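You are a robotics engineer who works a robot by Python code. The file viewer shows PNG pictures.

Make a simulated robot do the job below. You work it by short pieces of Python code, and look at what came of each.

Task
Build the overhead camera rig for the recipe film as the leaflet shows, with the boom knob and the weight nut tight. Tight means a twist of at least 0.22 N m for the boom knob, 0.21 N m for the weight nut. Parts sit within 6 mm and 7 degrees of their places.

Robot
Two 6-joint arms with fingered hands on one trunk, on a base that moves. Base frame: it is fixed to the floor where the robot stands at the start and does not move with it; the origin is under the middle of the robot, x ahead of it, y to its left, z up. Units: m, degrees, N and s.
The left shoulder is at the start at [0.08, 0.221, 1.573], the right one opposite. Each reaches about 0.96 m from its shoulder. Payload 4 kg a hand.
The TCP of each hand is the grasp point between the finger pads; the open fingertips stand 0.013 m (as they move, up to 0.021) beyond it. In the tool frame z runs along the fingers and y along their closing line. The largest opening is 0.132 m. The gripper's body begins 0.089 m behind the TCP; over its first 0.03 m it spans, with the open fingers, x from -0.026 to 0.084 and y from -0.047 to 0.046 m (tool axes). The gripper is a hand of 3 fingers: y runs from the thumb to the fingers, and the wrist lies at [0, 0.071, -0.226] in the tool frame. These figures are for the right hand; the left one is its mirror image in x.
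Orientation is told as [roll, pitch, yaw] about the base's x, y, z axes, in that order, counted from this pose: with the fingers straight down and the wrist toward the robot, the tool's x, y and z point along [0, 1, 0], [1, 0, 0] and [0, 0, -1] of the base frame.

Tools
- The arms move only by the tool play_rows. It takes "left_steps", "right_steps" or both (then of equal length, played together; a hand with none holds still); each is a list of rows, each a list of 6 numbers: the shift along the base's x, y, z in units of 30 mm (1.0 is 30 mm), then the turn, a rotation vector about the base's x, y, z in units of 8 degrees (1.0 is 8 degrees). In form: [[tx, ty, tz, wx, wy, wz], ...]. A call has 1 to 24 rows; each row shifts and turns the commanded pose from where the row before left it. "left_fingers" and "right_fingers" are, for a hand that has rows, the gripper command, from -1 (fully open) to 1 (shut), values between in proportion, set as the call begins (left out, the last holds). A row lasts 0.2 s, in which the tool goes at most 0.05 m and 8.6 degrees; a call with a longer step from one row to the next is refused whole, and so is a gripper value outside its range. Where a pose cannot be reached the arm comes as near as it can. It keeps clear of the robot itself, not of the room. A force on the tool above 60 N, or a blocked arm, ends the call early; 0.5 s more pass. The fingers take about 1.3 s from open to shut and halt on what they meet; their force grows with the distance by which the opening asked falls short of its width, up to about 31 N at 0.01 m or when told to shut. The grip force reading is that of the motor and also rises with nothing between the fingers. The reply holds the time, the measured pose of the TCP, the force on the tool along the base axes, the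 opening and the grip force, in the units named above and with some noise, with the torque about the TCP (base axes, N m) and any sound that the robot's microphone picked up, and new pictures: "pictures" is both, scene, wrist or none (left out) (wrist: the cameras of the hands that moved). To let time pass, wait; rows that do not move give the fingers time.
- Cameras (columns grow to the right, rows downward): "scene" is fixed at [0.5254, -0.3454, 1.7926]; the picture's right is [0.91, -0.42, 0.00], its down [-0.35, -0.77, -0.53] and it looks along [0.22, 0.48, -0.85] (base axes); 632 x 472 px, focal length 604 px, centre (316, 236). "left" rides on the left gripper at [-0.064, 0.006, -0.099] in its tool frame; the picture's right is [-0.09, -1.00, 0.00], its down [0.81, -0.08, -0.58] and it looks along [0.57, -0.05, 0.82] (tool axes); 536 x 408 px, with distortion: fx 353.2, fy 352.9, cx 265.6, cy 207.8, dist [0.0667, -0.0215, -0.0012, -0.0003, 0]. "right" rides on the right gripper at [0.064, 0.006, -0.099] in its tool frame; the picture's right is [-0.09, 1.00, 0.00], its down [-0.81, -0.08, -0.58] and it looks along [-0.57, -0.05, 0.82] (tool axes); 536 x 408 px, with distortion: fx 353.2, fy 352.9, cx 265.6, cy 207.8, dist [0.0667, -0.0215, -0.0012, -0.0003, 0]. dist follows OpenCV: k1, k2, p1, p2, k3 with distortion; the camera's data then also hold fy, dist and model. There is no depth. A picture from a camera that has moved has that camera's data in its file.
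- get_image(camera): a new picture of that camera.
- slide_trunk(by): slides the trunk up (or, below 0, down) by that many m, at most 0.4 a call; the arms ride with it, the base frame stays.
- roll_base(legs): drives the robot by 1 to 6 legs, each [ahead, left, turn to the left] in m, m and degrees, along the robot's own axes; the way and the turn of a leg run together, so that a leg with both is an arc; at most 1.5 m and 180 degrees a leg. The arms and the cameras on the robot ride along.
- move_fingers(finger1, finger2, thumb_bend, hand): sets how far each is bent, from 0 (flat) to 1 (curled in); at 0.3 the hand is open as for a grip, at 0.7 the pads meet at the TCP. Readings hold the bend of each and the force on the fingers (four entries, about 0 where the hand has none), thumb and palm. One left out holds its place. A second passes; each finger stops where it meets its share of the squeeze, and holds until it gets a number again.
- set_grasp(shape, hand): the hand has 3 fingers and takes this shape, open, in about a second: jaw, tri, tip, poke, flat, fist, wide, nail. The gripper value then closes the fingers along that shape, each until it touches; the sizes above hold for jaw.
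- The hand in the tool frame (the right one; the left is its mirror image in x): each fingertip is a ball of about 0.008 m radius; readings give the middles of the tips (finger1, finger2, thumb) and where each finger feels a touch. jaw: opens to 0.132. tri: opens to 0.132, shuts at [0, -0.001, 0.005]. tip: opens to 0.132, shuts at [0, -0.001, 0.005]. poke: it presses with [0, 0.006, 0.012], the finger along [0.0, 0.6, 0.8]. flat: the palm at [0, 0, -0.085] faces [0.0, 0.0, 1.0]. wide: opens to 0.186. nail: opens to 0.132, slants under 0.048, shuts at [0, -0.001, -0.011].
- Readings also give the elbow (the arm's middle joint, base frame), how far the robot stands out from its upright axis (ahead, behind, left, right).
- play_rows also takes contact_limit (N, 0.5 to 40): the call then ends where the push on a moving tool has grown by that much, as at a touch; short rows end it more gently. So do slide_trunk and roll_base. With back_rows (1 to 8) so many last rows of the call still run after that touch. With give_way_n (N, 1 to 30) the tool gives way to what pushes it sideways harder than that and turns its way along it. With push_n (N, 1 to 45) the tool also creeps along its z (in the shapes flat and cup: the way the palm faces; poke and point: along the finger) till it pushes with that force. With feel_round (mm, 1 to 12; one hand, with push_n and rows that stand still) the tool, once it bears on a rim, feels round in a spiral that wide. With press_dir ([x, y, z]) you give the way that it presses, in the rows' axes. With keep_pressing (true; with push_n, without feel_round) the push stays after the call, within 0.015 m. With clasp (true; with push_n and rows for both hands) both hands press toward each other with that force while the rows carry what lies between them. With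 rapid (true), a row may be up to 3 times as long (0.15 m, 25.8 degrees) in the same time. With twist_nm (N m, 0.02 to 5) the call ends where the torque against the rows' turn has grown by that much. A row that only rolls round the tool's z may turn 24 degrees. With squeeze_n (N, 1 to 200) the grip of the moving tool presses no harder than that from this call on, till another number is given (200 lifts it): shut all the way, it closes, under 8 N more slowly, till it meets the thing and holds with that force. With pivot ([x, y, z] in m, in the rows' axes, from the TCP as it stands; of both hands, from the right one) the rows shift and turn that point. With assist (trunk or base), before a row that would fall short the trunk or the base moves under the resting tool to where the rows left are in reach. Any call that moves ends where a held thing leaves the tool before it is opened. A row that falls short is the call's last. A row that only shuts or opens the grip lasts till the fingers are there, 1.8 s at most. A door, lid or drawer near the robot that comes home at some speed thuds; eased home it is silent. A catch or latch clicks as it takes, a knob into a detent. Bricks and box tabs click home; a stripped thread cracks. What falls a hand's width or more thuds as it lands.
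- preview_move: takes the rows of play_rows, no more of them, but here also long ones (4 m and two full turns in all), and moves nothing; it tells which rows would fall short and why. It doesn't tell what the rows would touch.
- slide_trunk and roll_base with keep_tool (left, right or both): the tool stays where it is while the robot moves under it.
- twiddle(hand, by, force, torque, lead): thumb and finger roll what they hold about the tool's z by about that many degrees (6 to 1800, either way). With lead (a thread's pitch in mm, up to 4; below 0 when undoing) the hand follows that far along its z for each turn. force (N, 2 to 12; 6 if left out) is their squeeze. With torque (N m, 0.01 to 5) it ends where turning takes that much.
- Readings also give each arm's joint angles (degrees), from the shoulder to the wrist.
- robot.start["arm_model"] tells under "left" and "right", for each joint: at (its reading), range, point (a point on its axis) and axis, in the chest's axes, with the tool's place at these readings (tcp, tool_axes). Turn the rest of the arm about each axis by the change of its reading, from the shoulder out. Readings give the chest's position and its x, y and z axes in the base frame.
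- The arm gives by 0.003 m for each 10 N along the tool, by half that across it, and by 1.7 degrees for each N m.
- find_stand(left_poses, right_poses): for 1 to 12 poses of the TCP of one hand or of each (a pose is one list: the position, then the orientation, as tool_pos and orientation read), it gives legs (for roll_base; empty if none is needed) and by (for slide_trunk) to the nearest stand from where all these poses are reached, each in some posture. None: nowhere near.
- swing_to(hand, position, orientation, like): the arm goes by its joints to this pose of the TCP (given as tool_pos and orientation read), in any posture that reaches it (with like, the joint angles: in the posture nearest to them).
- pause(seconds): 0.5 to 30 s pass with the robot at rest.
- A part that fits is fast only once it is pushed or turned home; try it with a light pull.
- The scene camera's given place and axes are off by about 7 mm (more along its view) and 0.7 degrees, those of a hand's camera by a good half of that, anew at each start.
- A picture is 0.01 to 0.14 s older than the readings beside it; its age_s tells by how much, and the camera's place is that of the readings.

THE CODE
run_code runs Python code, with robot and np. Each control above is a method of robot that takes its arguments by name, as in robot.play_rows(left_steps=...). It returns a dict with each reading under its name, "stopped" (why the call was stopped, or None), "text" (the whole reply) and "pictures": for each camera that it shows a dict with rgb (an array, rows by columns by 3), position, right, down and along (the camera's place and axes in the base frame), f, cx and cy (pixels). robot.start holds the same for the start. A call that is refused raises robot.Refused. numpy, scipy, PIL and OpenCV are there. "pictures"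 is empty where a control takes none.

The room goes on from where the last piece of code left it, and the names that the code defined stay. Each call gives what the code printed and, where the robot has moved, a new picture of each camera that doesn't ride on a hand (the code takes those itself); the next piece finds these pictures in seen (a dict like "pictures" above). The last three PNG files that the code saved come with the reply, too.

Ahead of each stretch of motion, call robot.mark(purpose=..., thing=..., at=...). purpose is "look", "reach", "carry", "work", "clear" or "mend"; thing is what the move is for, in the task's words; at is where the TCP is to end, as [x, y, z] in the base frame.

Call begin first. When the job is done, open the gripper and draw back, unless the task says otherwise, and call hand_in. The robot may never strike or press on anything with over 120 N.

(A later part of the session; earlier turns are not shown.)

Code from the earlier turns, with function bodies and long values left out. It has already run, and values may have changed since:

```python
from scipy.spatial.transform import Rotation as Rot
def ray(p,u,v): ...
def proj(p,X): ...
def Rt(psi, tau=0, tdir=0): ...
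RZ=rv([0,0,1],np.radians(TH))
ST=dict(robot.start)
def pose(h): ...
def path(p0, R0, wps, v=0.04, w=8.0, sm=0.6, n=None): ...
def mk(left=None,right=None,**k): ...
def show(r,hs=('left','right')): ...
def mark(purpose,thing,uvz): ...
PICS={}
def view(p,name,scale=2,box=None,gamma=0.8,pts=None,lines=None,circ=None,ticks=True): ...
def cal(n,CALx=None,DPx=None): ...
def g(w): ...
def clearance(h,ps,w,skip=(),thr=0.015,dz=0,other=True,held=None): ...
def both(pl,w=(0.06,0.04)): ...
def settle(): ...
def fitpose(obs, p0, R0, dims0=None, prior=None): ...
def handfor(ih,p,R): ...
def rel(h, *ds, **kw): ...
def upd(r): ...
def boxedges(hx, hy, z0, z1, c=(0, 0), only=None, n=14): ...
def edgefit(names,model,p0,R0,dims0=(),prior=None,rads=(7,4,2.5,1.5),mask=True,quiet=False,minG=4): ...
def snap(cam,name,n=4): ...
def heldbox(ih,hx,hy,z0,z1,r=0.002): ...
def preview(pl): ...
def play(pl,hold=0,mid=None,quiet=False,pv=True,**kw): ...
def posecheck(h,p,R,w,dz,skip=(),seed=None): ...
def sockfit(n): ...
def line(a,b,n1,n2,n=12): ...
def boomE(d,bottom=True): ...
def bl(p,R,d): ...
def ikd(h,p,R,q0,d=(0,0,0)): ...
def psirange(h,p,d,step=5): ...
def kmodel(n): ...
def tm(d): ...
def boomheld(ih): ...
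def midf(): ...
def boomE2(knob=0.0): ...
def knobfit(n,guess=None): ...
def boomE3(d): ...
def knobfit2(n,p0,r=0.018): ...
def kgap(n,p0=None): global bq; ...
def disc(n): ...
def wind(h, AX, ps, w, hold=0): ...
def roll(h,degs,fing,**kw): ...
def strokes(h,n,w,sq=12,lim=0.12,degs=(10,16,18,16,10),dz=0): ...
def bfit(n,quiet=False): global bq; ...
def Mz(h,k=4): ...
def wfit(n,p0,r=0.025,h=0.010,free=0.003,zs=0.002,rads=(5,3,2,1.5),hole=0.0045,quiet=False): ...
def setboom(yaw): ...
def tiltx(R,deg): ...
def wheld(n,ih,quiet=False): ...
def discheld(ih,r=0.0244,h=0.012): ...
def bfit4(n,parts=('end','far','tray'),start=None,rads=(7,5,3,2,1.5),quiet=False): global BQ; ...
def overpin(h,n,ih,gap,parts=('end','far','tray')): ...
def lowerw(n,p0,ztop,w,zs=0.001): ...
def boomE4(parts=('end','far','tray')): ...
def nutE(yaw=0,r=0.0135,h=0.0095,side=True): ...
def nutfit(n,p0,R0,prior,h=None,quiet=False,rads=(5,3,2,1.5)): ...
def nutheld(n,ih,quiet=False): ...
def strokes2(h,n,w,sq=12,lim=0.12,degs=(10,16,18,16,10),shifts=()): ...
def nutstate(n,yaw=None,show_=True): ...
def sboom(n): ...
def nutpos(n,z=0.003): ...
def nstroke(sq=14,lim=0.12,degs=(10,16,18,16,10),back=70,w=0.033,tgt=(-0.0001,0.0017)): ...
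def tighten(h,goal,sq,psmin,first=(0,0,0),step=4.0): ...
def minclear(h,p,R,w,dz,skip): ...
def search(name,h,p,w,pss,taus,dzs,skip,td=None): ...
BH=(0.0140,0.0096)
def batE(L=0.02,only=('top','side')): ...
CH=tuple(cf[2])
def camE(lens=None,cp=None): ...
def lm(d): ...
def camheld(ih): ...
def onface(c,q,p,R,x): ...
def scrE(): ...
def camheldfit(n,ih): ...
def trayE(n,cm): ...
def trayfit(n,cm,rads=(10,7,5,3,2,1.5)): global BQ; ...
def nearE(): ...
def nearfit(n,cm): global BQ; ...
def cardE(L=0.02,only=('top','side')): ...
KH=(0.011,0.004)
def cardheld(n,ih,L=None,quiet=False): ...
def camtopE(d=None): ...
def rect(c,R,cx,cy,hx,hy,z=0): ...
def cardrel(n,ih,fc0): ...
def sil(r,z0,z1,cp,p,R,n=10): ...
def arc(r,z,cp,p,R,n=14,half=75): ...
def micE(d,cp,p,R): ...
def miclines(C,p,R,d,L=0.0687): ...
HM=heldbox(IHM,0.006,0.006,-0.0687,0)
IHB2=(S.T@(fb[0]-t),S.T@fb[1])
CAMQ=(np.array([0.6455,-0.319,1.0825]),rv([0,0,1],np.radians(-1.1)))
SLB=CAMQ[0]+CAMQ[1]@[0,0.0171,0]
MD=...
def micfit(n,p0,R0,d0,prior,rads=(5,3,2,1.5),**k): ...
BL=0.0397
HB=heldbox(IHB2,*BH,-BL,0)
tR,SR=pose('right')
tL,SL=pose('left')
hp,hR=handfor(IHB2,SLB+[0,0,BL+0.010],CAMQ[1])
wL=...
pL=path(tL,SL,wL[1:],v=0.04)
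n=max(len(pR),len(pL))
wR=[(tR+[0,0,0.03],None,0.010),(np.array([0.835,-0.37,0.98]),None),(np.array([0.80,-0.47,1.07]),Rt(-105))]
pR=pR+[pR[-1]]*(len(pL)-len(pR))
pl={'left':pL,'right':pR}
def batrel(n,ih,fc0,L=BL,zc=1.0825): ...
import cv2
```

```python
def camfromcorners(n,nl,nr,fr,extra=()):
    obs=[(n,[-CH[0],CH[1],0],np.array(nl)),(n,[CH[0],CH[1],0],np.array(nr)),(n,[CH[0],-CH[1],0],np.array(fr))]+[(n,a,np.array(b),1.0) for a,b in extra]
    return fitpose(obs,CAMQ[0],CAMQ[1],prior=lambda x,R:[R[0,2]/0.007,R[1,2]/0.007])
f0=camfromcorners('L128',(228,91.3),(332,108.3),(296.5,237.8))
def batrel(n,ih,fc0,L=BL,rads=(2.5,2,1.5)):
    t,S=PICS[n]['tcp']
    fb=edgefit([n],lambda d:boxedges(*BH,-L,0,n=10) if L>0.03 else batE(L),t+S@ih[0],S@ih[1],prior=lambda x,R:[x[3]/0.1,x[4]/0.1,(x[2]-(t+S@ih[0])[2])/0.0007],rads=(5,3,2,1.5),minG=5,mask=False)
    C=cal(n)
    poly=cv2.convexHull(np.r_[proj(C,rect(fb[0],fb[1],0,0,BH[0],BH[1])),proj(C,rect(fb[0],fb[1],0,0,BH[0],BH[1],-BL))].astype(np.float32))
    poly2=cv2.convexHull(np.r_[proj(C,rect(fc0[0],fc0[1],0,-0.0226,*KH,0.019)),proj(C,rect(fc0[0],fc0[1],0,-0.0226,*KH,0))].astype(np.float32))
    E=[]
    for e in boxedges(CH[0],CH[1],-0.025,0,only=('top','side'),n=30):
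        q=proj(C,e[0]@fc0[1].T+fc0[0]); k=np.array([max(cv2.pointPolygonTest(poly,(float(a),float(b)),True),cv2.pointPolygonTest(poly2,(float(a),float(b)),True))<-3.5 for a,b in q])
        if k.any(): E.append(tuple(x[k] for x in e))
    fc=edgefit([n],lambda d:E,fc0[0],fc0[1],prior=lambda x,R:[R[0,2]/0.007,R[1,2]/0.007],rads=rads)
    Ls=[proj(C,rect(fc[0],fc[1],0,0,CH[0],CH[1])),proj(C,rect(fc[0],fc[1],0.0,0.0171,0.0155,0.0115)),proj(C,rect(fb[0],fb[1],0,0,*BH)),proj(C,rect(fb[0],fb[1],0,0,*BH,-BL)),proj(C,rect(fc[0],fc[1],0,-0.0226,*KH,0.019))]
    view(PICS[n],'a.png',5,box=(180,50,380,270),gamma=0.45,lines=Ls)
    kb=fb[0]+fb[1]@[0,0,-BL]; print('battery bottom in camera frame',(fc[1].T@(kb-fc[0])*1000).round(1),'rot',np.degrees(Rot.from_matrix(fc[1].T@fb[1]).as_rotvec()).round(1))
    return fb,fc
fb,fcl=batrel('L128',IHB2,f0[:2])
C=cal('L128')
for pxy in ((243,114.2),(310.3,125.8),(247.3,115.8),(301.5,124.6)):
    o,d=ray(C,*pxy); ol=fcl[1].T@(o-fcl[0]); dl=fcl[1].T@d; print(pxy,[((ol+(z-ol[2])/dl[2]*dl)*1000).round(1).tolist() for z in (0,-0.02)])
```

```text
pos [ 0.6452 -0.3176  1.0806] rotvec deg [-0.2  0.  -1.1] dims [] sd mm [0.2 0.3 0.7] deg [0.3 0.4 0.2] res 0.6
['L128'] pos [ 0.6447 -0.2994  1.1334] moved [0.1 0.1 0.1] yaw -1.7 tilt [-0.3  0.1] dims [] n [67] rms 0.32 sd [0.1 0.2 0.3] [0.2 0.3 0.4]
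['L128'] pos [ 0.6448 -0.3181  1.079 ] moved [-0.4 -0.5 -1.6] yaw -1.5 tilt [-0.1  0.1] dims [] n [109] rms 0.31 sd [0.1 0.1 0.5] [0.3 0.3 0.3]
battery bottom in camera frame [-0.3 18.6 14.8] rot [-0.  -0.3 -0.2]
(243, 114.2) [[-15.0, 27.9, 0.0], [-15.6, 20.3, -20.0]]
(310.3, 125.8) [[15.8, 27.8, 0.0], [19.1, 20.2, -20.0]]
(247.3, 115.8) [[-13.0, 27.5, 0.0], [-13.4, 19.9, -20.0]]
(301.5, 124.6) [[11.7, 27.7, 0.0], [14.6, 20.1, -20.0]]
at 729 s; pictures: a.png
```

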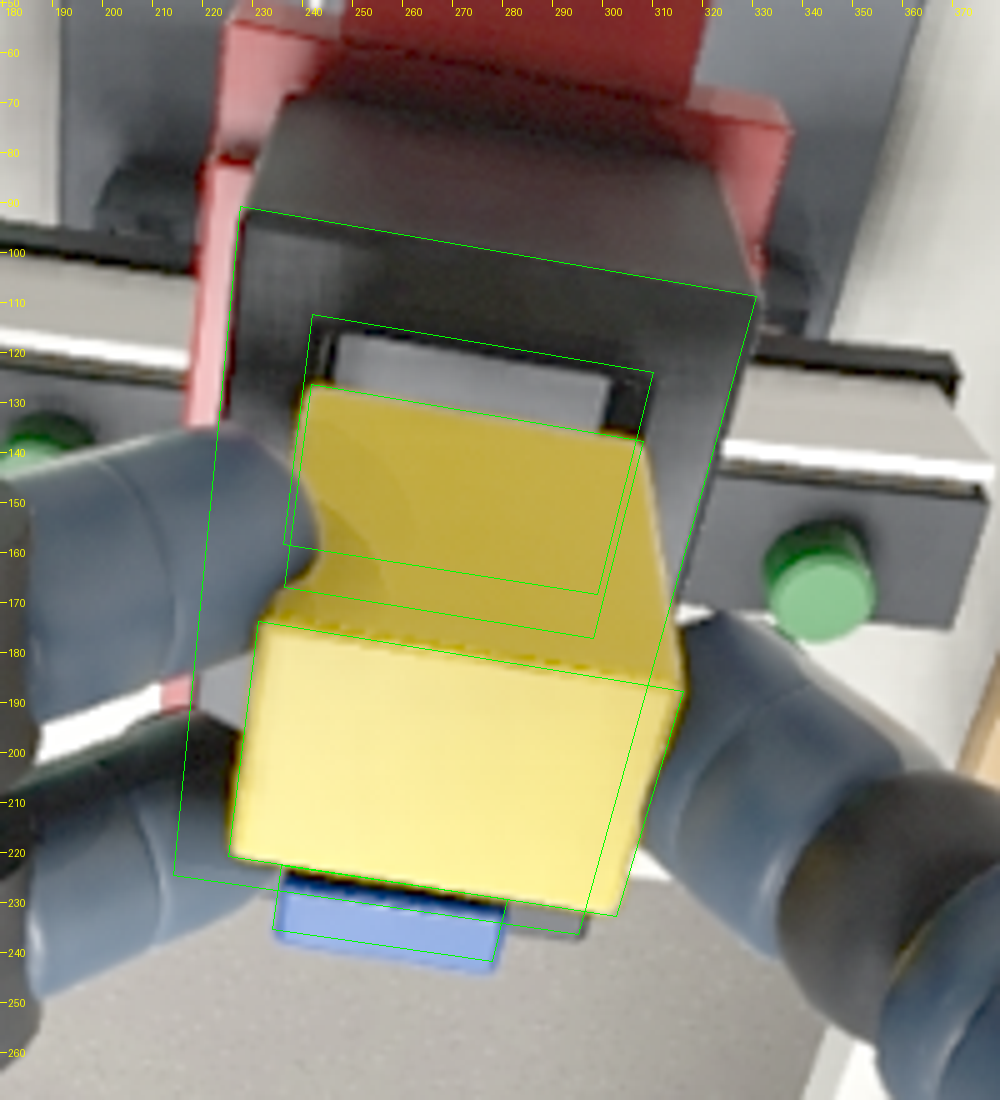

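```python
mark('carry','battery',(0.645,-0.301,1.101))
rel('left',(0.0003,-0.0008,-0.003),(0.0002,-0.0005,-0.003),(0,0,-0.002))
settle(); snap('left','L129')
fb,fcl2=batrel('L129',IHB2,(fcl[0]+[0,0,0.001],fcl[1]),rads=(3.5,2.5,2,1.5))
view(PICS['L129'],'b.png',5,box=(180,50,380,270),gamma=0.45)
```

```text
t=730.3 left uvz [ 0.6449 -0.3027  1.1251] psi -177.3 z [-0.02   0.004 -1.   ] F [-0.4  0.1 -0.9] M [ 0.03 -0.01  0.01] w 0.0223 gf 7.3 ff [4.0, 2.3, 0.0, 0.0, 6.4, 0.0] q [ -58    9  110  -34  -97 -130]
  > left joints allow a turn about the tool's z of: [40.0, -30.0]
  > left_touch: [[-0.0112, 0.0135, 0.0057], [0.0079, 0.0135, 0.0049], [0.0, -0.0141, 0.0025]]
['L129'] pos [ 0.6445 -0.3021  1.1268] moved [ 0.1 -0.  -0.1] yaw -2.1 tilt [-0.3 -0.1] dims [] n [68] rms 0.32 sd [0.1 0.2 0.3] [0.2 0.3 0.4]
['L129'] pos [ 0.644  -0.3179  1.0821] moved [-0.8  0.2  2.1] yaw -1.6 tilt [0.2 0.1] dims [] n [109] rms 0.34 sd [0.1 0.1 0.3] [0.2 0.3 0.2]
battery bottom in camera frame [ 0.2 15.9  5. ] rot [ 0.1 -0.6 -0.5]
at 731 s; pictures: scene, a.png, b.png
```

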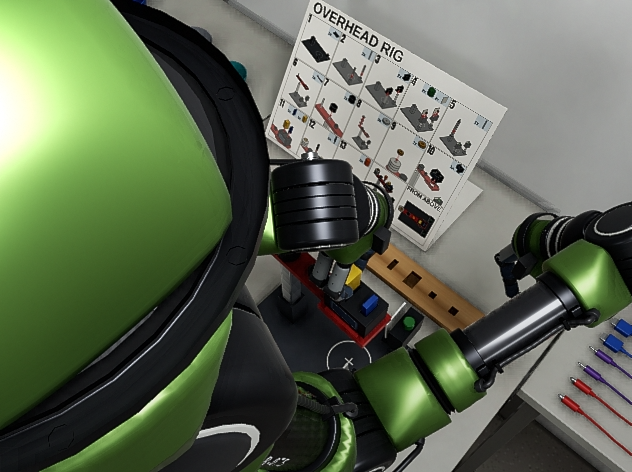

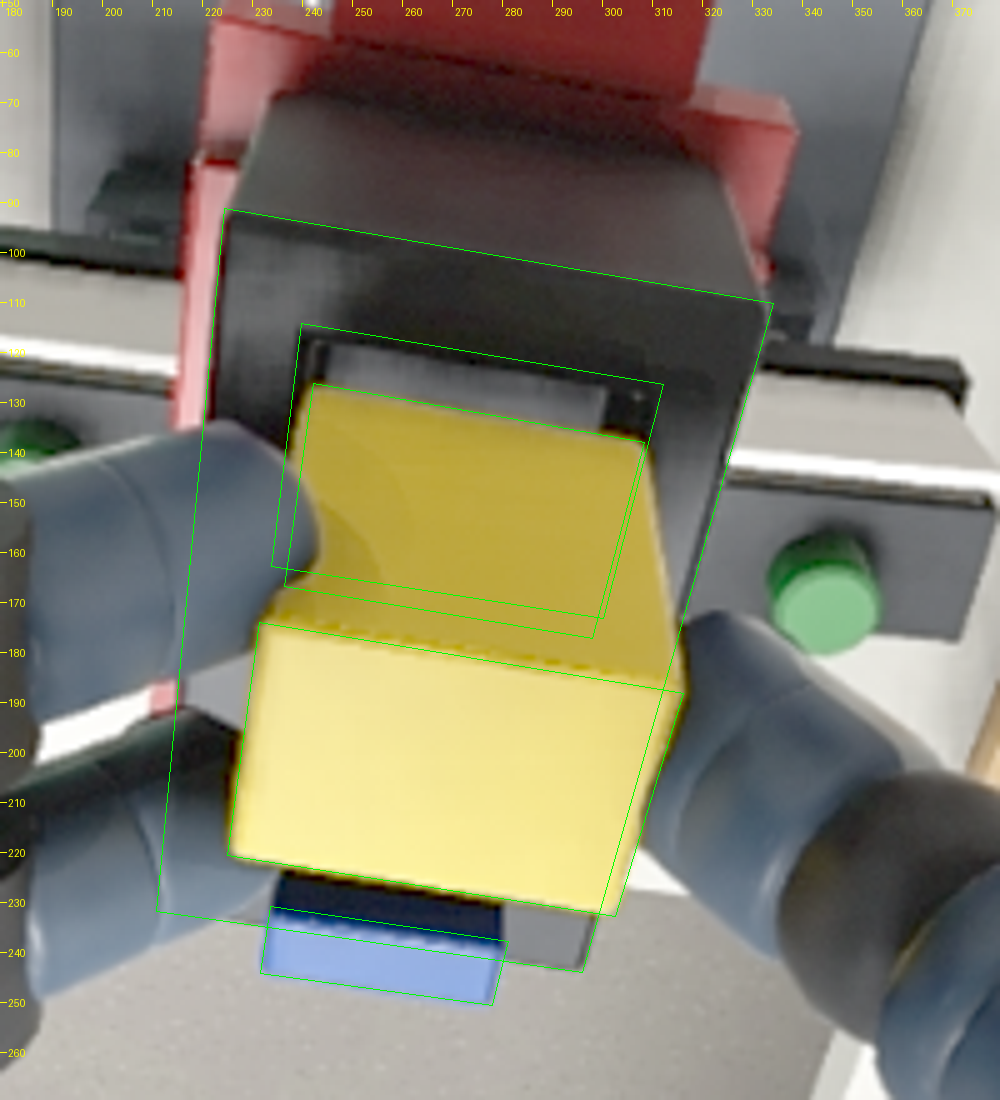

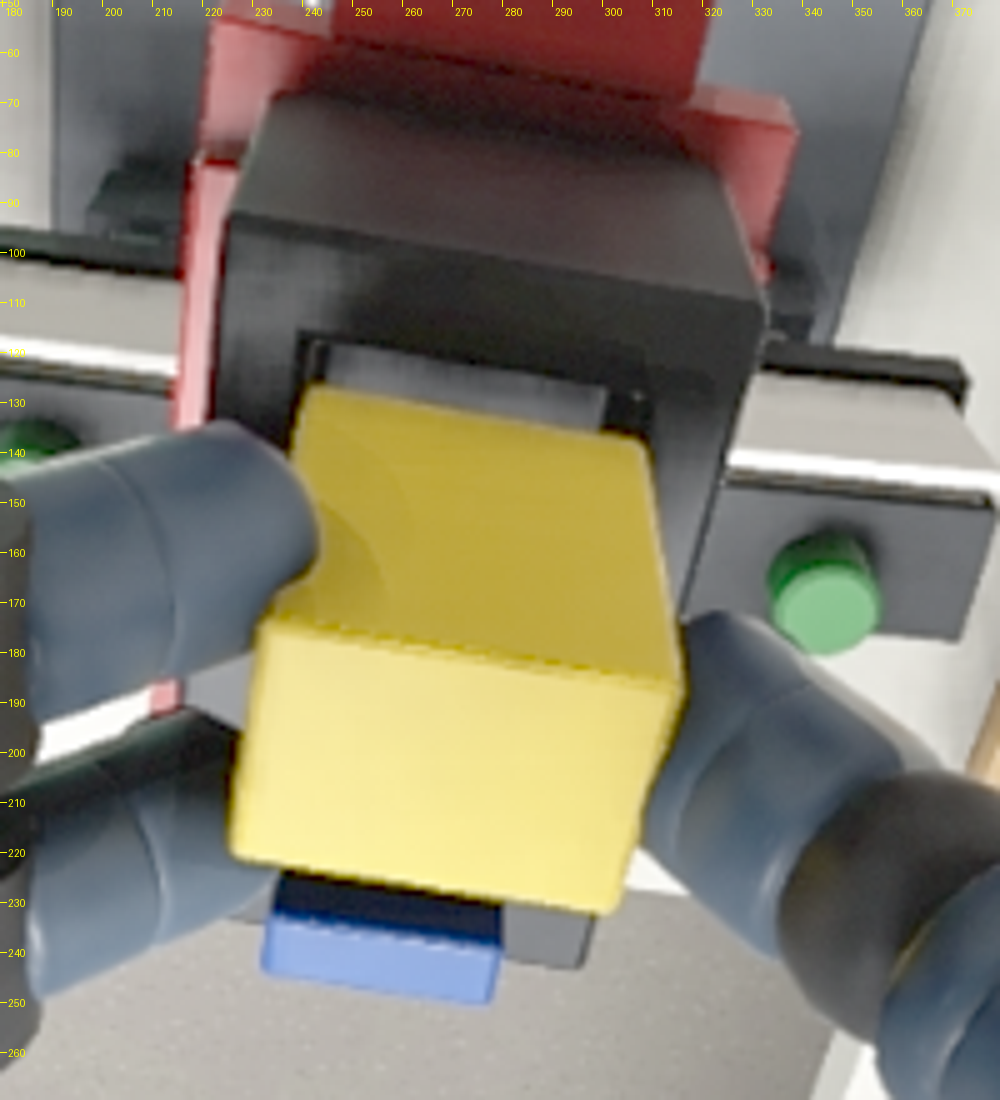

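```python
r=rel('left',(0.0,0.0009,-0.0015),*[(0,0,-0.002)]*11,contact_limit=3)
settle(); snap('left','L130')
fb,fcl3=batrel('L130',IHB2,fcl2[:2],L=0.02,rads=(4,2.5,2,1.5))
view(PICS['L130'],'b.png',5,box=(180,50,380,290),gamma=0.45)
```

```text
STOPPED: stopped in row 6 (left hand): the force on the tool changed by as much as was asked; the commanded pose now lies on the row's line, as far along as the tool got
t=732.6 left uvz [ 0.6463 -0.3024  1.1161] psi -177.4 z [-0.019  0.003 -1.   ] F [ 0.3  1.2 -0.7] M [ 0.01 -0.01  0.02] w 0.0224 gf 8.2 ff [3.9, 2.8, 0.0, 0.1, 6.3, 0.1] q [ -58    9  110  -34  -96 -130]
  > left joints allow a turn about the tool's z of: [40.0, -30.0]
  > stopped in row 6 (left hand): the force on the tool changed by as much as was asked; the commanded pose now lies on the row's line, as far along as the tool got
  > left_touch: [[-0.0107, 0.0127, 0.0055], [0.0078, 0.0139, 0.0058], [0.0006, -0.0141, 0.0028]]
['L130'] pos [ 0.6468 -0.3021  1.1175] moved [ 0.5  0.2 -0.3] yaw -2.6 tilt [0.2 0.5] dims [] n [46] rms 0.34 sd [0.1 0.3 0.4] [0.8 0.8 0.6]
['L130'] pos [ 0.6455 -0.318   1.0816] moved [ 1.5 -0.1 -0.5] yaw -1.3 tilt [0.1 0.1] dims [] n [108] rms 0.30 sd [0.1 0.1 0.2] [0.2 0.3 0.2]
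battery bottom in camera frame [ 0.8 15.6 -3.7] rot [-0.4  0.1 -1.3]
at 733 s; pictures: scene, a.png, b.png
```

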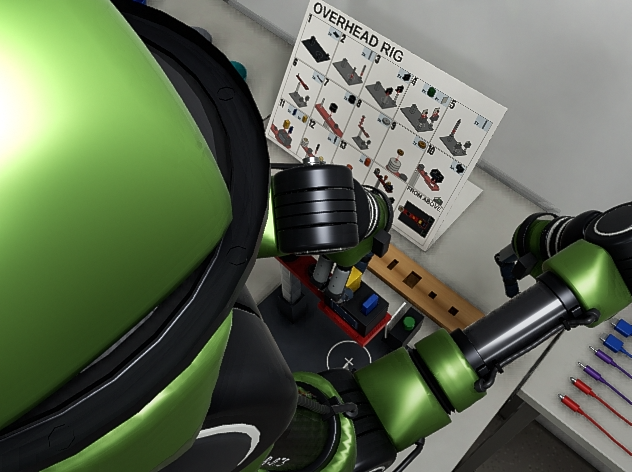

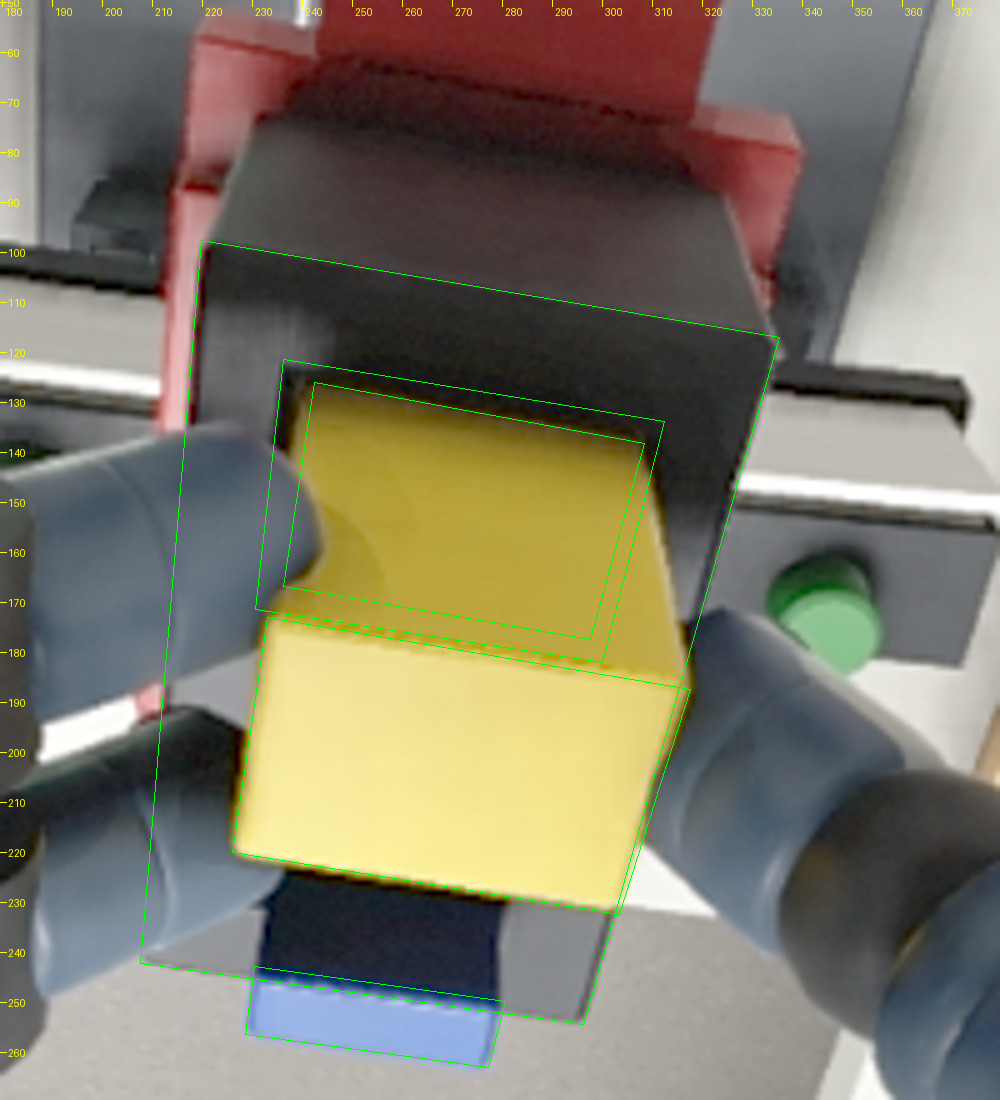

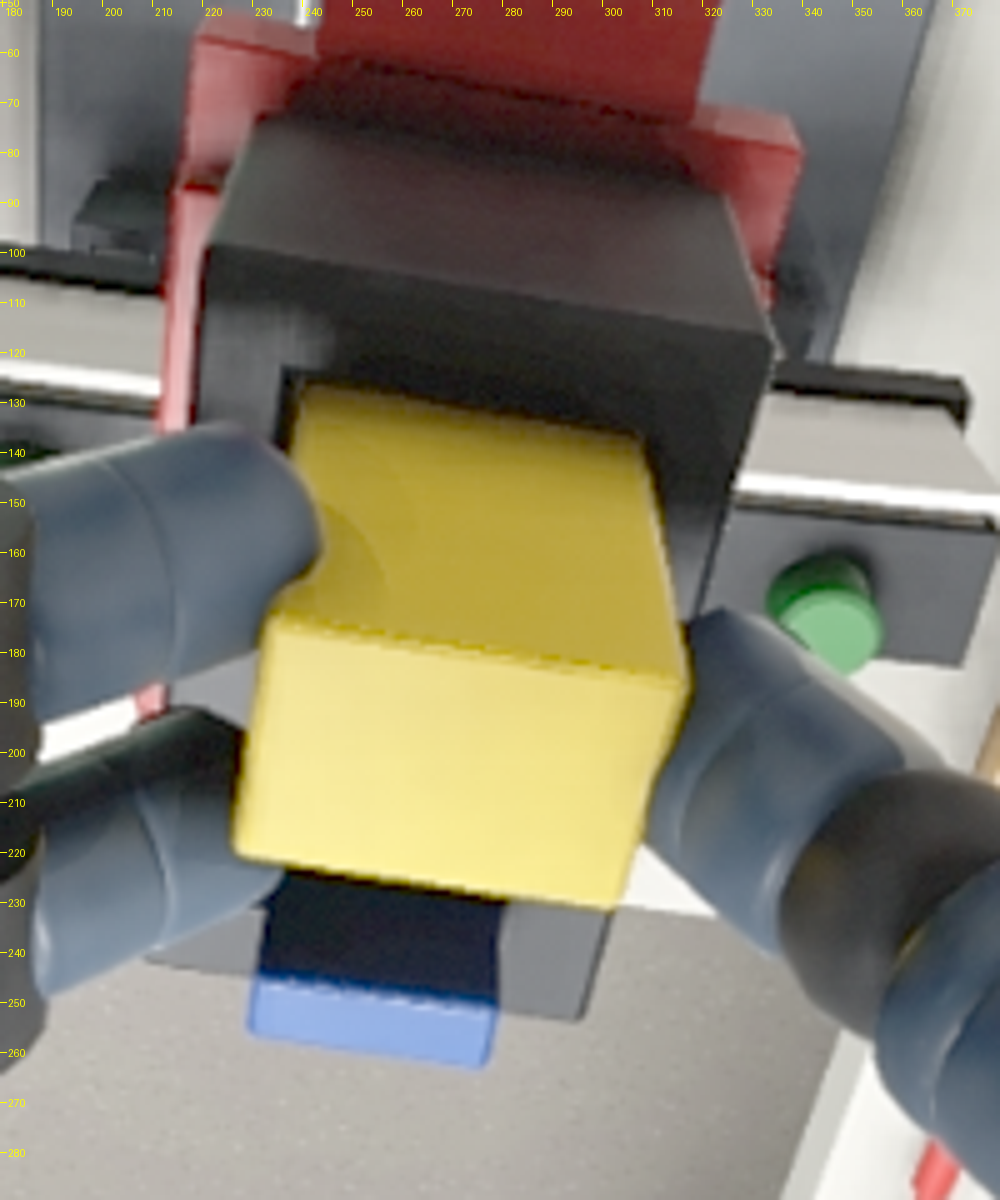

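```python
mark('work','battery',(0.646,-0.302,1.100))
rows=[list(RZ@np.array([-0.0003,0.0007,0])/0.03)+[0,0,0]]+[[0]*6]*15
r=upd(robot.play_rows(left_steps=[[float(x) for x in q] for q in rows],push_n=11,press_dir=[0,0,-1],squeeze_n=16)); show(r,['left']); print(ST.get('left_mean force'))
snap('left','L131')
dz=PICS['L131']['tcp'][0]-PICS['L130']['tcp'][0]; print(dz)
fb,fcl4=batrel('L131',IHB2,fcl3[:2],L=0.012,rads=(5,3,2,1.5))
view(PICS['L131'],'b.png',5,box=(170,50,380,310),gamma=0.45)
```

```text
t=736.6 left uvz [ 0.6452 -0.3027  1.101 ] psi -177.2 z [-0.018  0.002 -1.   ] F [-0.7 -2.   9. ] M [0.05 0.04 0.05] w 0.0226 gf 16.3 ff [9.8, 7.0, 0.0, 0.0, 16.0, 0.0] q [ -58    8  108  -34  -94 -128]
  > left joints allow a turn about the tool's z of: [40.0, -40.0]
  > left_touch: [[-0.011, 0.0126, 0.0054], [0.0083, 0.0146, 0.0039], [-0.001, -0.0138, 0.0035]]
[0.35, -1.57, 6.71]
[-0.0012 -0.0003 -0.0151]
['L131'] pos [ 0.6447 -0.3027  1.1032] moved [-0.4 -0.1  0.6] yaw -3.1 tilt [-2.7  1.4] dims [] n [48] rms 0.35 sd [0.1 0.2 0.3] [0.8 1.  0.6]
['L131'] pos [ 0.6444 -0.3185  1.0802] moved [-1.1 -0.5 -1.4] yaw -1.5 tilt [ 0.  -0.1] dims [] n [115] rms 0.27 sd [0.1 0.1 0.2] [0.1 0.2 0.1]
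battery bottom in camera frame [  1.7  14.9 -16.7] rot [-1.4 -2.7 -1.7]
at 737 s; pictures: scene, a.png, b.png
```

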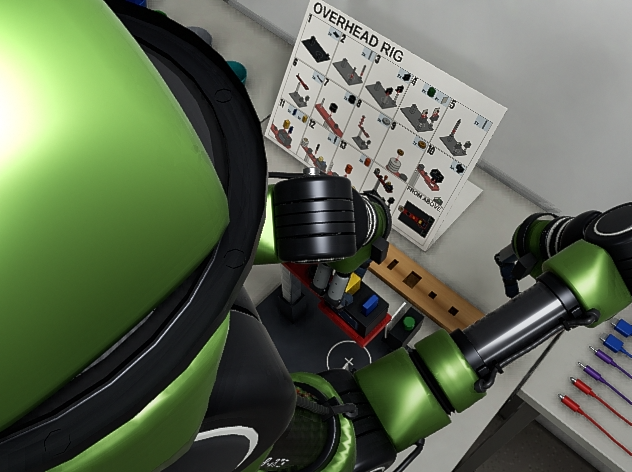

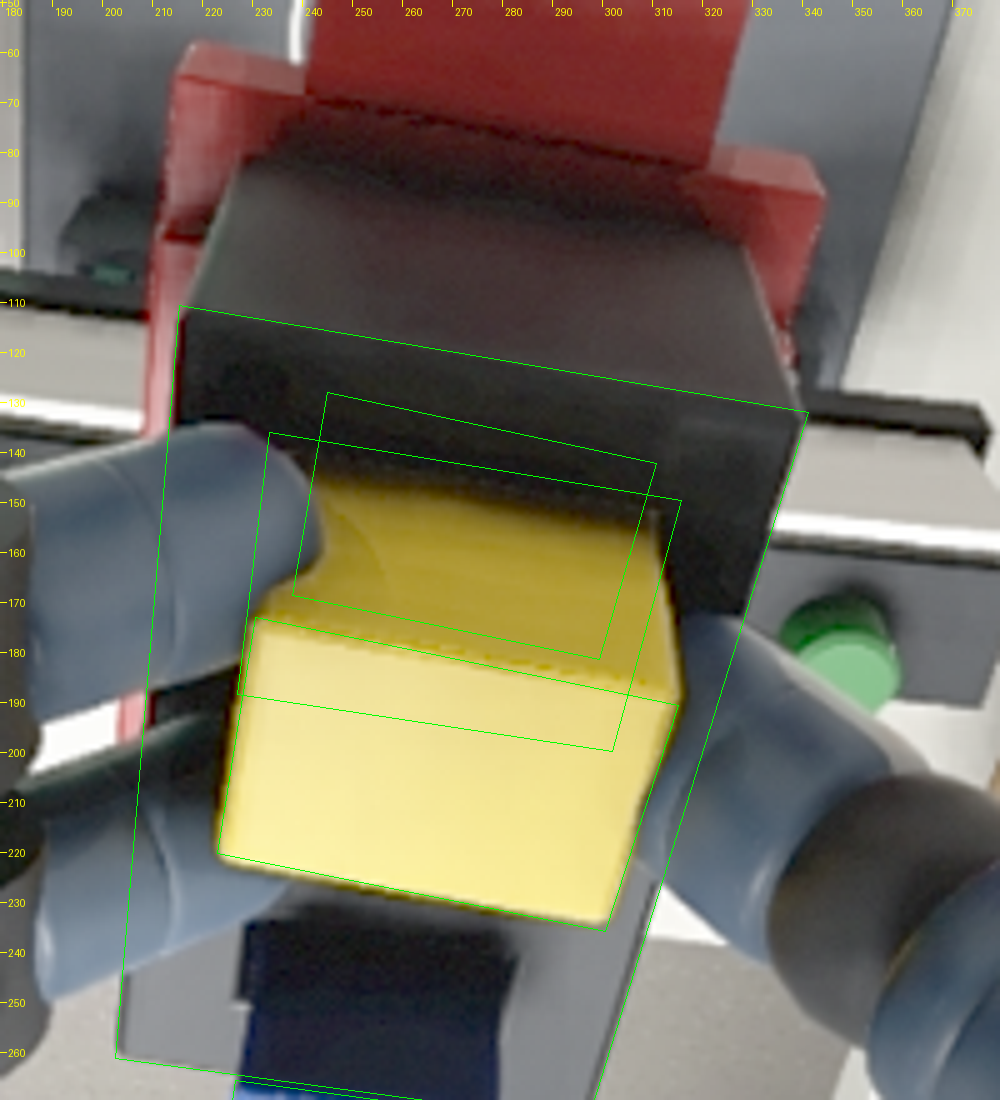

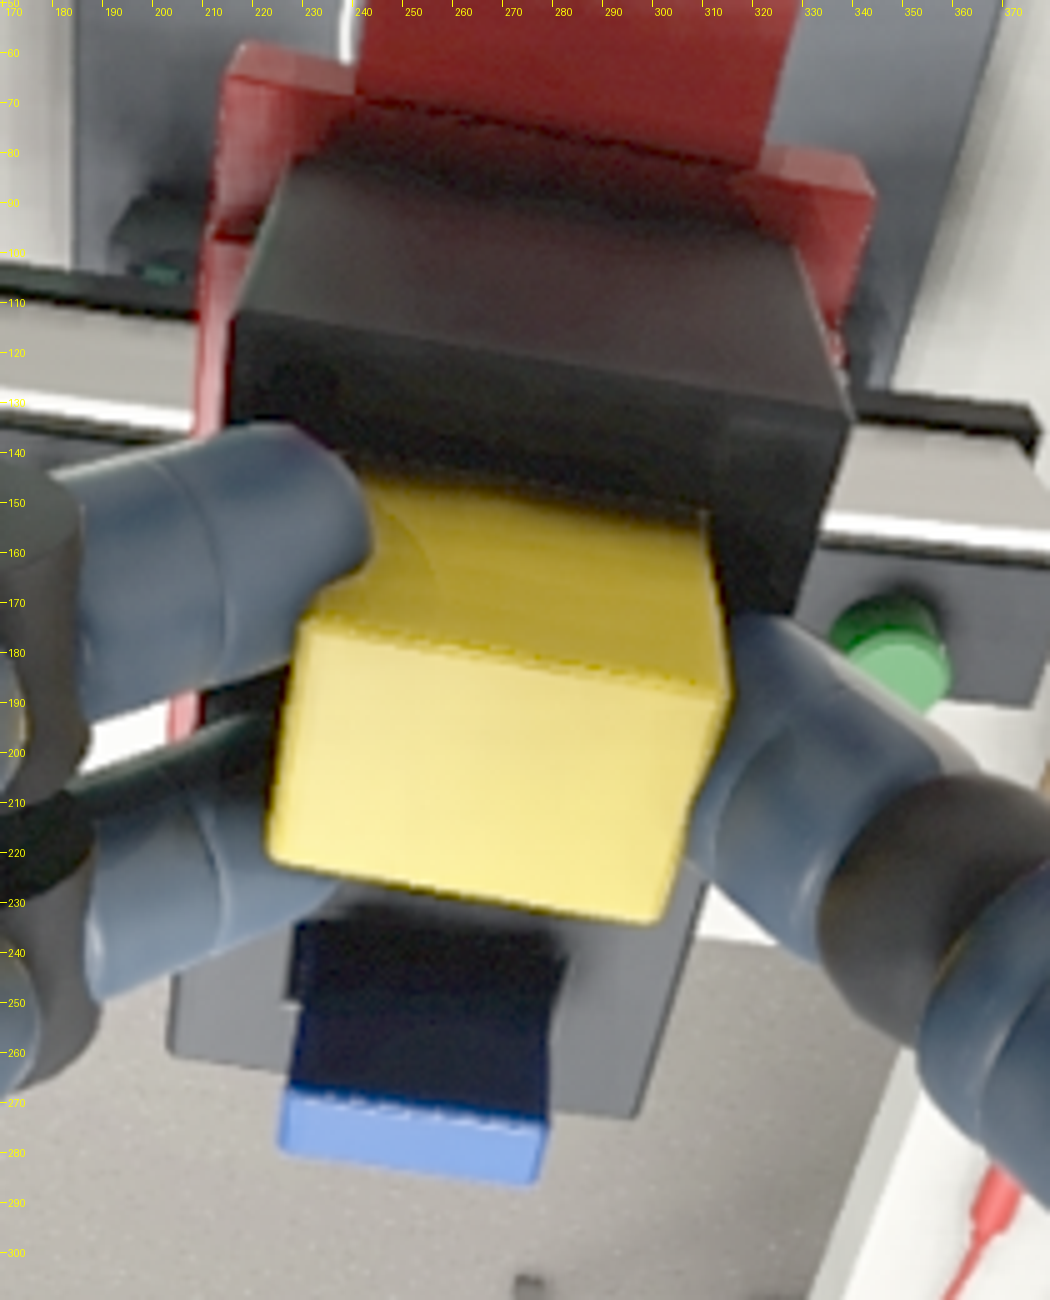

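```python
rows=[list(RZ@np.array([0.0,-0.0005,0])/0.03)+[0,0,0]]+[[0]*6]*7
r=upd(robot.play_rows(left_steps=[[float(x) for x in q] for q in rows],push_n=13,press_dir=[0,0,-1])); show(r,['left']); print(ST.get('left_mean force'))
snap('left','L132')
dz=PICS['L132']['tcp'][0]-PICS['L131']['tcp'][0]; print(dz)
fb,fcl5=batrel('L132',IHB2,fcl4[:2],L=0.012,rads=(5,3,2,1.5))
view(PICS['L132'],'b.png',5,box=(170,50,380,310),gamma=0.45)
```

```text
t=738.4 left uvz [ 0.647  -0.3046  1.0985] psi -177.1 z [-0.016  0.001 -1.   ] F [-0.9 -1.9 11.8] M [ 0.01 -0.03  0.05] w 0.023 gf 16.3 ff [10.9, 6.6, 0.0, 0.1, 16.8, 0.0] q [ -58    8  107  -34  -93 -128]
  > left joints allow a turn about the tool's z of: [40.0, -40.0]
  > heard: snap
  > left_touch: [[-0.0113, 0.0127, 0.0043], [0.0068, 0.0157, 0.0039], [-0.0005, -0.0139, 0.0028]]
[0.03, -1.06, 8.98]
[ 0.0018 -0.0019 -0.0025]
['L132'] pos [ 0.6465 -0.3045  1.1011] moved [-0.4  0.   1. ] yaw -3.4 tilt [-1.6  0.4] dims [] n [47] rms 0.36 sd [0.1 0.2 0.4] [0.7 1.  0.6]
['L132'] pos [ 0.6461 -0.32    1.082 ] moved [ 1.6 -1.5  1.8] yaw -1.4 tilt [ 0.  -0.1] dims [] n [113] rms 0.25 sd [0.1 0.1 0.2] [0.1 0.2 0.1]
battery bottom in camera frame [  1.1  15.2 -20.6] rot [-0.4 -1.6 -2. ]
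at 738 s; pictures: scene, a.png, b.png
```

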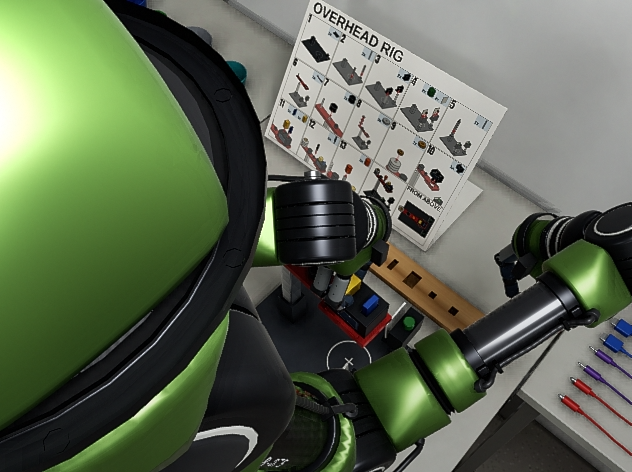

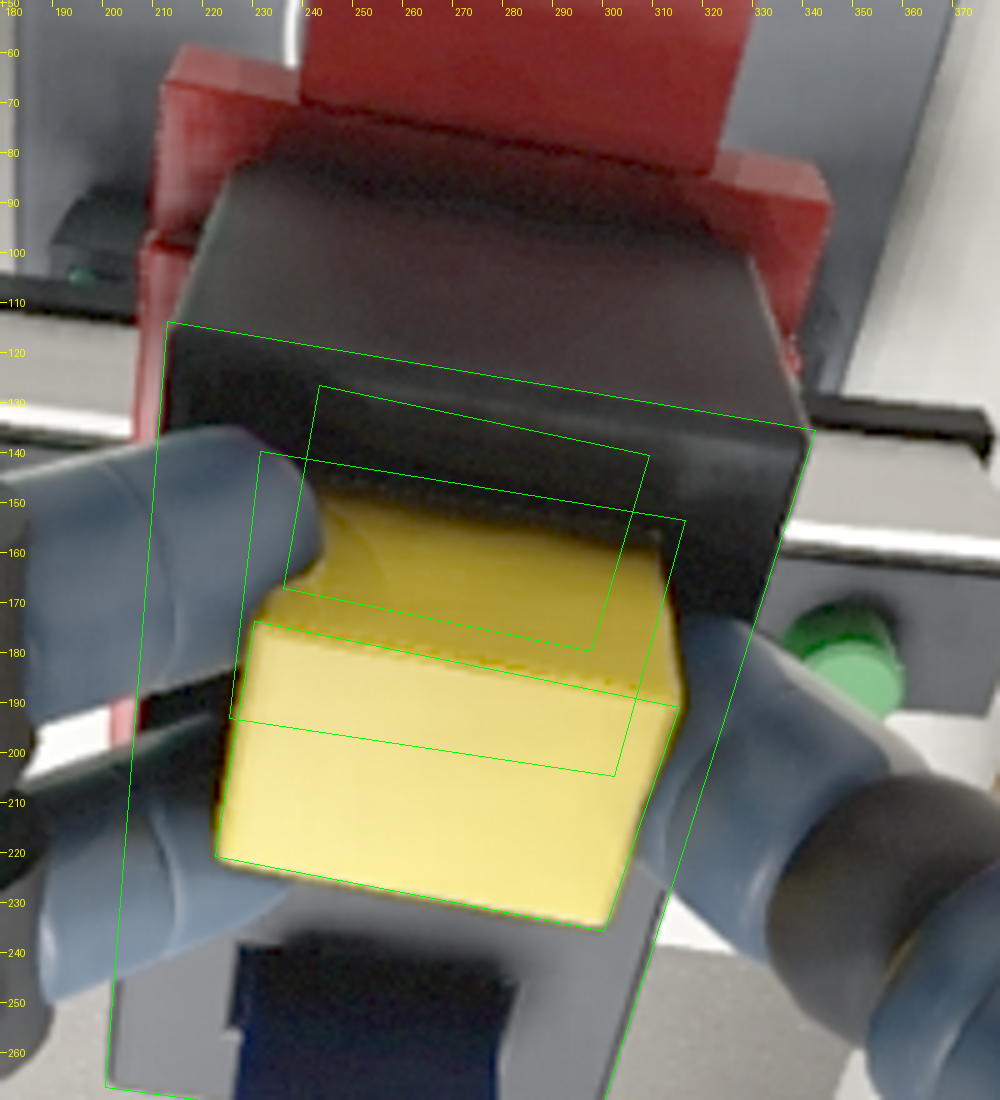

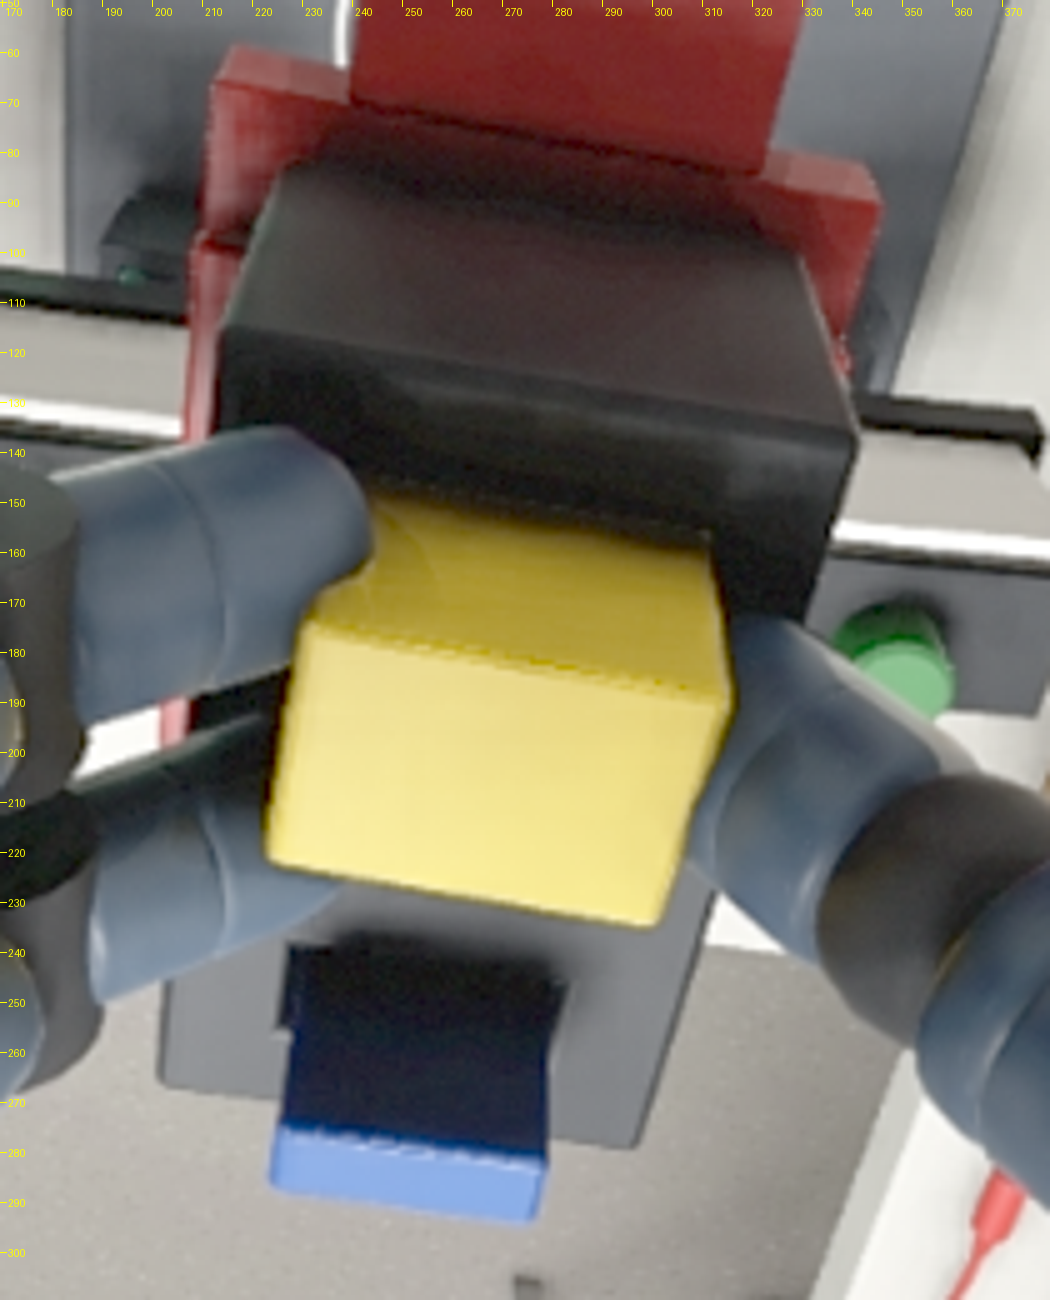

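```python
CAP=np.array([0.789,-0.129,0.849])
search('cap pick','left',CAP+[0,0,-0.004],0.05,[45,75,90,105,120,135,150,165,180,200],[(0,0),(5,180)],[0],skip=('cap',))
for z in (1.15,1.125):
    search('cap place %.3f'%z,'left',np.array([0.647,-0.242,z]),0.04,[90,120,135,150,165,180,200,220],[(0,0)],[0],skip=('cap',))
```

```text
-- cap pick left
45 0 0 0 (9, [-15, 31, 29, 34, -84, 48], {'table': (9, 'finger')})
75 0 0 0 (9, [-13, 20, 46, 42, -73, 73], {'table': (9, 'finger')})
75 5 180 0 (7, [-13, 26, 37, 43, -75, 73], {'table': (7, 'finger')})
90 0 0 0 (9, [-14, 16, 52, 44, -65, 85], {'table': (9, 'finger')})
90 5 180 0 (8, [-13, 20, 46, 44, -68, 86], {'table': (8, 'finger')})
105 0 0 0 (4, [-14, 13, 57, 43, -56, 99], {'table': (9, 'finger'), 'rack': (4, 'finger')})
105 5 180 0 (4, [-14, 16, 52, 43, -59, 101], {'table': (8, 'finger'), 'rack': (4, 'finger')})
-- cap place 1.150 left
90 0 0 0 (25, [-37, 3, 122, 32, -98, 139], {})
120 0 0 0 (25, [-42, 0, 125, 12, -87, 165], {})
150 0 0 0 (25, [-48, 0, 126, -11, -87, -166], {})
165 0 0 0 (25, [-50, 1, 124, -22, -91, -152], {})
180 0 0 0 (25, [-53, 3, 122, -31, -97, -139], {})
200 0 0 0 (25, [-54, 6, 118, -40, -107, -124], {})
-- cap place 1.125 left
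90 0 0 0 (17, [-37, 2, 119, 31, -94, 136], {})
120 0 0 0 (20, [-42, -2, 123, 12, -83, 164], {})
150 0 0 0 (25, [-48, -2, 123, -11, -83, -165], {})
165 0 0 0 (25, [-50, 0, 122, -22, -87, -150], {})
180 0 0 0 (25, [-53, 1, 120, -30, -93, -137], {})
200 0 0 0 (24, [-54, 5, 116, -39, -104, -121], {})
220 0 0 0 (18, [-55, 8, 112, -45, -115, -107], {})
at 738 s; pictures: none, as the robot has not moved
```

```python
print(MD['left']['rg'])
for ps in (170,180,200,220,240,260,280,300,320,340,0,20):
    for tau,td in ((0,0),(10,180),(10,-90),(10,225)):
        x=minclear('left',CAP+[0,0,-0.002],Rt(ps,tau,td),0.045,0,('cap','table'))
        if x and x[0]>-8: print(ps,tau,td,x)
```

```text
[[-107.  107.]
 [ -66.  124.]
 [   2.  147.]
 [-164.  164.]
 [-115.  115.]
 [-172.  172.]]
170 10 225 (-7, [-19, 9, 63, 3, -37, -170], {'rack': (9, 'finger'), 'bpin': (2, 'forearm'), 'wts': (-7, 'forearm')})
220 10 180 (0, [-28, 21, 46, -36, -64, -100], {'bpin': (0, 'forearm'), 'wts': (2, 'forearm')})
240 10 180 (16, [-29, 28, 34, -37, -73, -80], {})
240 10 225 (3, [-26, 21, 47, -32, -71, -84], {'bpin': (3, 'forearm'), 'wts': (7, 'forearm')})
260 0 0 (5, [-30, 25, 38, -37, -82, -58], {'rack': (6, 'finger'), 'bpin': (5, 'forearm'), 'wts': (8, 'forearm')})
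260 10 -90 (0, [-26, 20, 49, -30, -78, -65], {'rack': (9, 'finger'), 'bpin': (0, 'forearm'), 'wts': (3, 'forearm')})
260 10 225 (8, [-26, 28, 35, -30, -79, -67], {'rack': (8, 'finger')})
280 0 0 (-2, [-29, 34, 23, -30, -85, -41], {'rack': (-2, 'finger')})
280 10 -90 (3, [-25, 25, 41, -24, -85, -50], {'rack': (3, 'finger')})
300 10 -90 (1, [-23, 31, 30, -15, -89, -35], {'rack': (1, 'finger')})
at 738 s; pictures: none, as the robot has not moved
```

```python
for ps in (235,245,255):
    for tau,td in ((6,180),(9,180),(9,150),(9,120),(12,180),(12,150)):
        x=minclear('left',CAP+[0,0,-0.002],Rt(ps,tau,td),0.045,0,('cap','table'))
        if x and x[0]>8:
            y=[minclear('left',np.array([0.647,-0.242,1.15]),Rt(p2,tau,td+p2-ps),0.04,0,('cap',)) for p2 in (165,180)]
            print(ps,tau,td,x,'| place',[a and a[1] for a in y])
print(posecheck('left',CAP+[0,0,-0.002],Rt(245,9,180),0.045,0,('cap','table')))
```

```text
235 9 150 (9, [-31, 27, 34, -42, -73, -81], {'bpin': (9, 'forearm')}) | place [[-55, 5, 120, -30, -96, -155], [-55, 7, 117, -37, -102, -143]]
235 12 180 (18, [-28, 28, 34, -36, -71, -86], {}) | place [[-53, 8, 117, -27, -101, -157], [-53, 10, 114, -32, -106, -145]]
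235 12 150 (16, [-31, 33, 24, -42, -71, -80], {}) | place [[-56, 6, 118, -32, -97, -156], [-56, 9, 115, -39, -104, -145]]
245 9 180 (15, [-29, 29, 32, -37, -75, -75], {}) | place [[-53, 6, 119, -27, -98, -155], [-54, 8, 116, -34, -104, -144]]
245 9 150 (15, [-31, 33, 24, -41, -75, -70], {}) | place [[-55, 4, 121, -31, -94, -154], [-56, 7, 117, -38, -101, -143]]
245 9 120 (14, [-33, 33, 23, -45, -76, -66], {}) | place [[-56, 1, 123, -32, -90, -152], [-58, 4, 119, -41, -98, -141]]
245 12 180 (15, [-28, 34, 22, -36, -73, -75], {}) | place [[-54, 7, 117, -29, -100, -157], [-54, 10, 114, -35, -106, -145]]
255 6 180 (9, [-29, 30, 30, -36, -79, -65], {'rack': (9, 'finger')}) | place [[-53, 4, 121, -26, -95, -154], [-54, 6, 118, -34, -101, -142]]
255 9 180 (9, [-29, 37, 17, -36, -75, -64], {'rack': (9, 'finger')}) | place [[-54, 5, 120, -28, -97, -155], [-55, 8, 116, -35, -103, -144]]
[([-29, 29, 32, -37, -75, -75], {'plate': (20, 'finger'), 'rack': (15, 'finger'), 'bpin': (19, 'forearm'), 'wts': (24, 'forearm')})]
at 738 s; pictures: none, as the robot has not moved
```

```python
t,S=pose('left'); RC=Rt(245,9,180)
wps=[(t+[0,0,0.004],None,0.003),(t+[0.002,0.002,0.04],None,0.02),(np.array([0.715,-0.255,1.125]),Rt(197,2,180)),(np.array([0.785,-0.16,1.02]),Rt(230,7,180)),(CAP+[0,0,0.075],RC),(CAP+[0,0,0.028],RC,0.02)]
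pl=mk(left=wps)
clearance('left',pl['left'],0.048,thr=0.03)
print(preview(pl))
for q,S_ in pl['left']: print(q.round(3),end=' ')
```

```text
left 16 rows; short: [] qmin [ -58    8   46  -36  -98 -131] qmax [-29  24 110 -33 -83 -81] | near: {'cap': (16, 15, 'finger'), 'bpin': (24, 15, 'forearm'), 'camP': (5, 0, 'finger'), 'card': (17, 1, 'finger'), 'bat': (8, 1, 'finger')}
True
[ 0.647 -0.305  1.1  ] [ 0.647 -0.304  1.106] [ 0.649 -0.303  1.12 ] [ 0.658 -0.297  1.133] [ 0.683 -0.278  1.131] [ 0.71  -0.256  1.121] [ 0.731 -0.234  1.101] [ 0.747 -0.211  1.077] [ 0.764 -0.189  1.052] [ 0.778 -0.168  1.026] [ 0.786 -0.152  0.993] [ 0.788 -0.14   0.957] [ 0.789 -0.131  0.925] [ 0.789 -0.129  0.902] [ 0.789 -0.129  0.885] [ 0.789 -0.129  0.877]
at 738 s; pictures: scene
```

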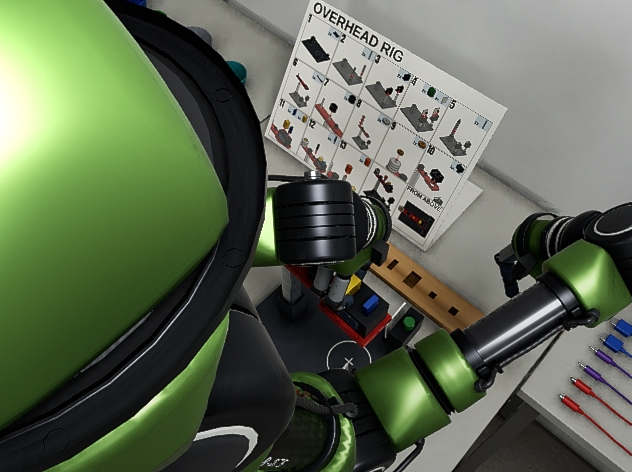

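```python
mark('reach','windscreen',CAP+[0,0,0.028])
r=play(pl,left_fingers=g(0.048),hold=1)
settle(); snap('left','L133'); view(PICS['L133'],'a.png',2,gamma=0.7)
snap('scene','S137'); view(PICS['S137'],'b.png',4,box=(240,130,480,400),gamma=0.7)
```

```text
t=742.1 left uvz [ 0.7865 -0.1257  0.8711] psi -114.8 z [-0.167  0.003 -0.986] F [ 0.3 -0.2  0. ] M [-0.02  0.03 -0.01] w 0.0486 gf 0.0 ff [0.0, 0.0, 0.1, 0.1, 0.1, 0.0] q [-29  24  47 -36 -83 -81]
  > left joints allow a turn about the tool's z of: [80.0, -30.0]
at 743 s; pictures: scene, a.png, b.png
```

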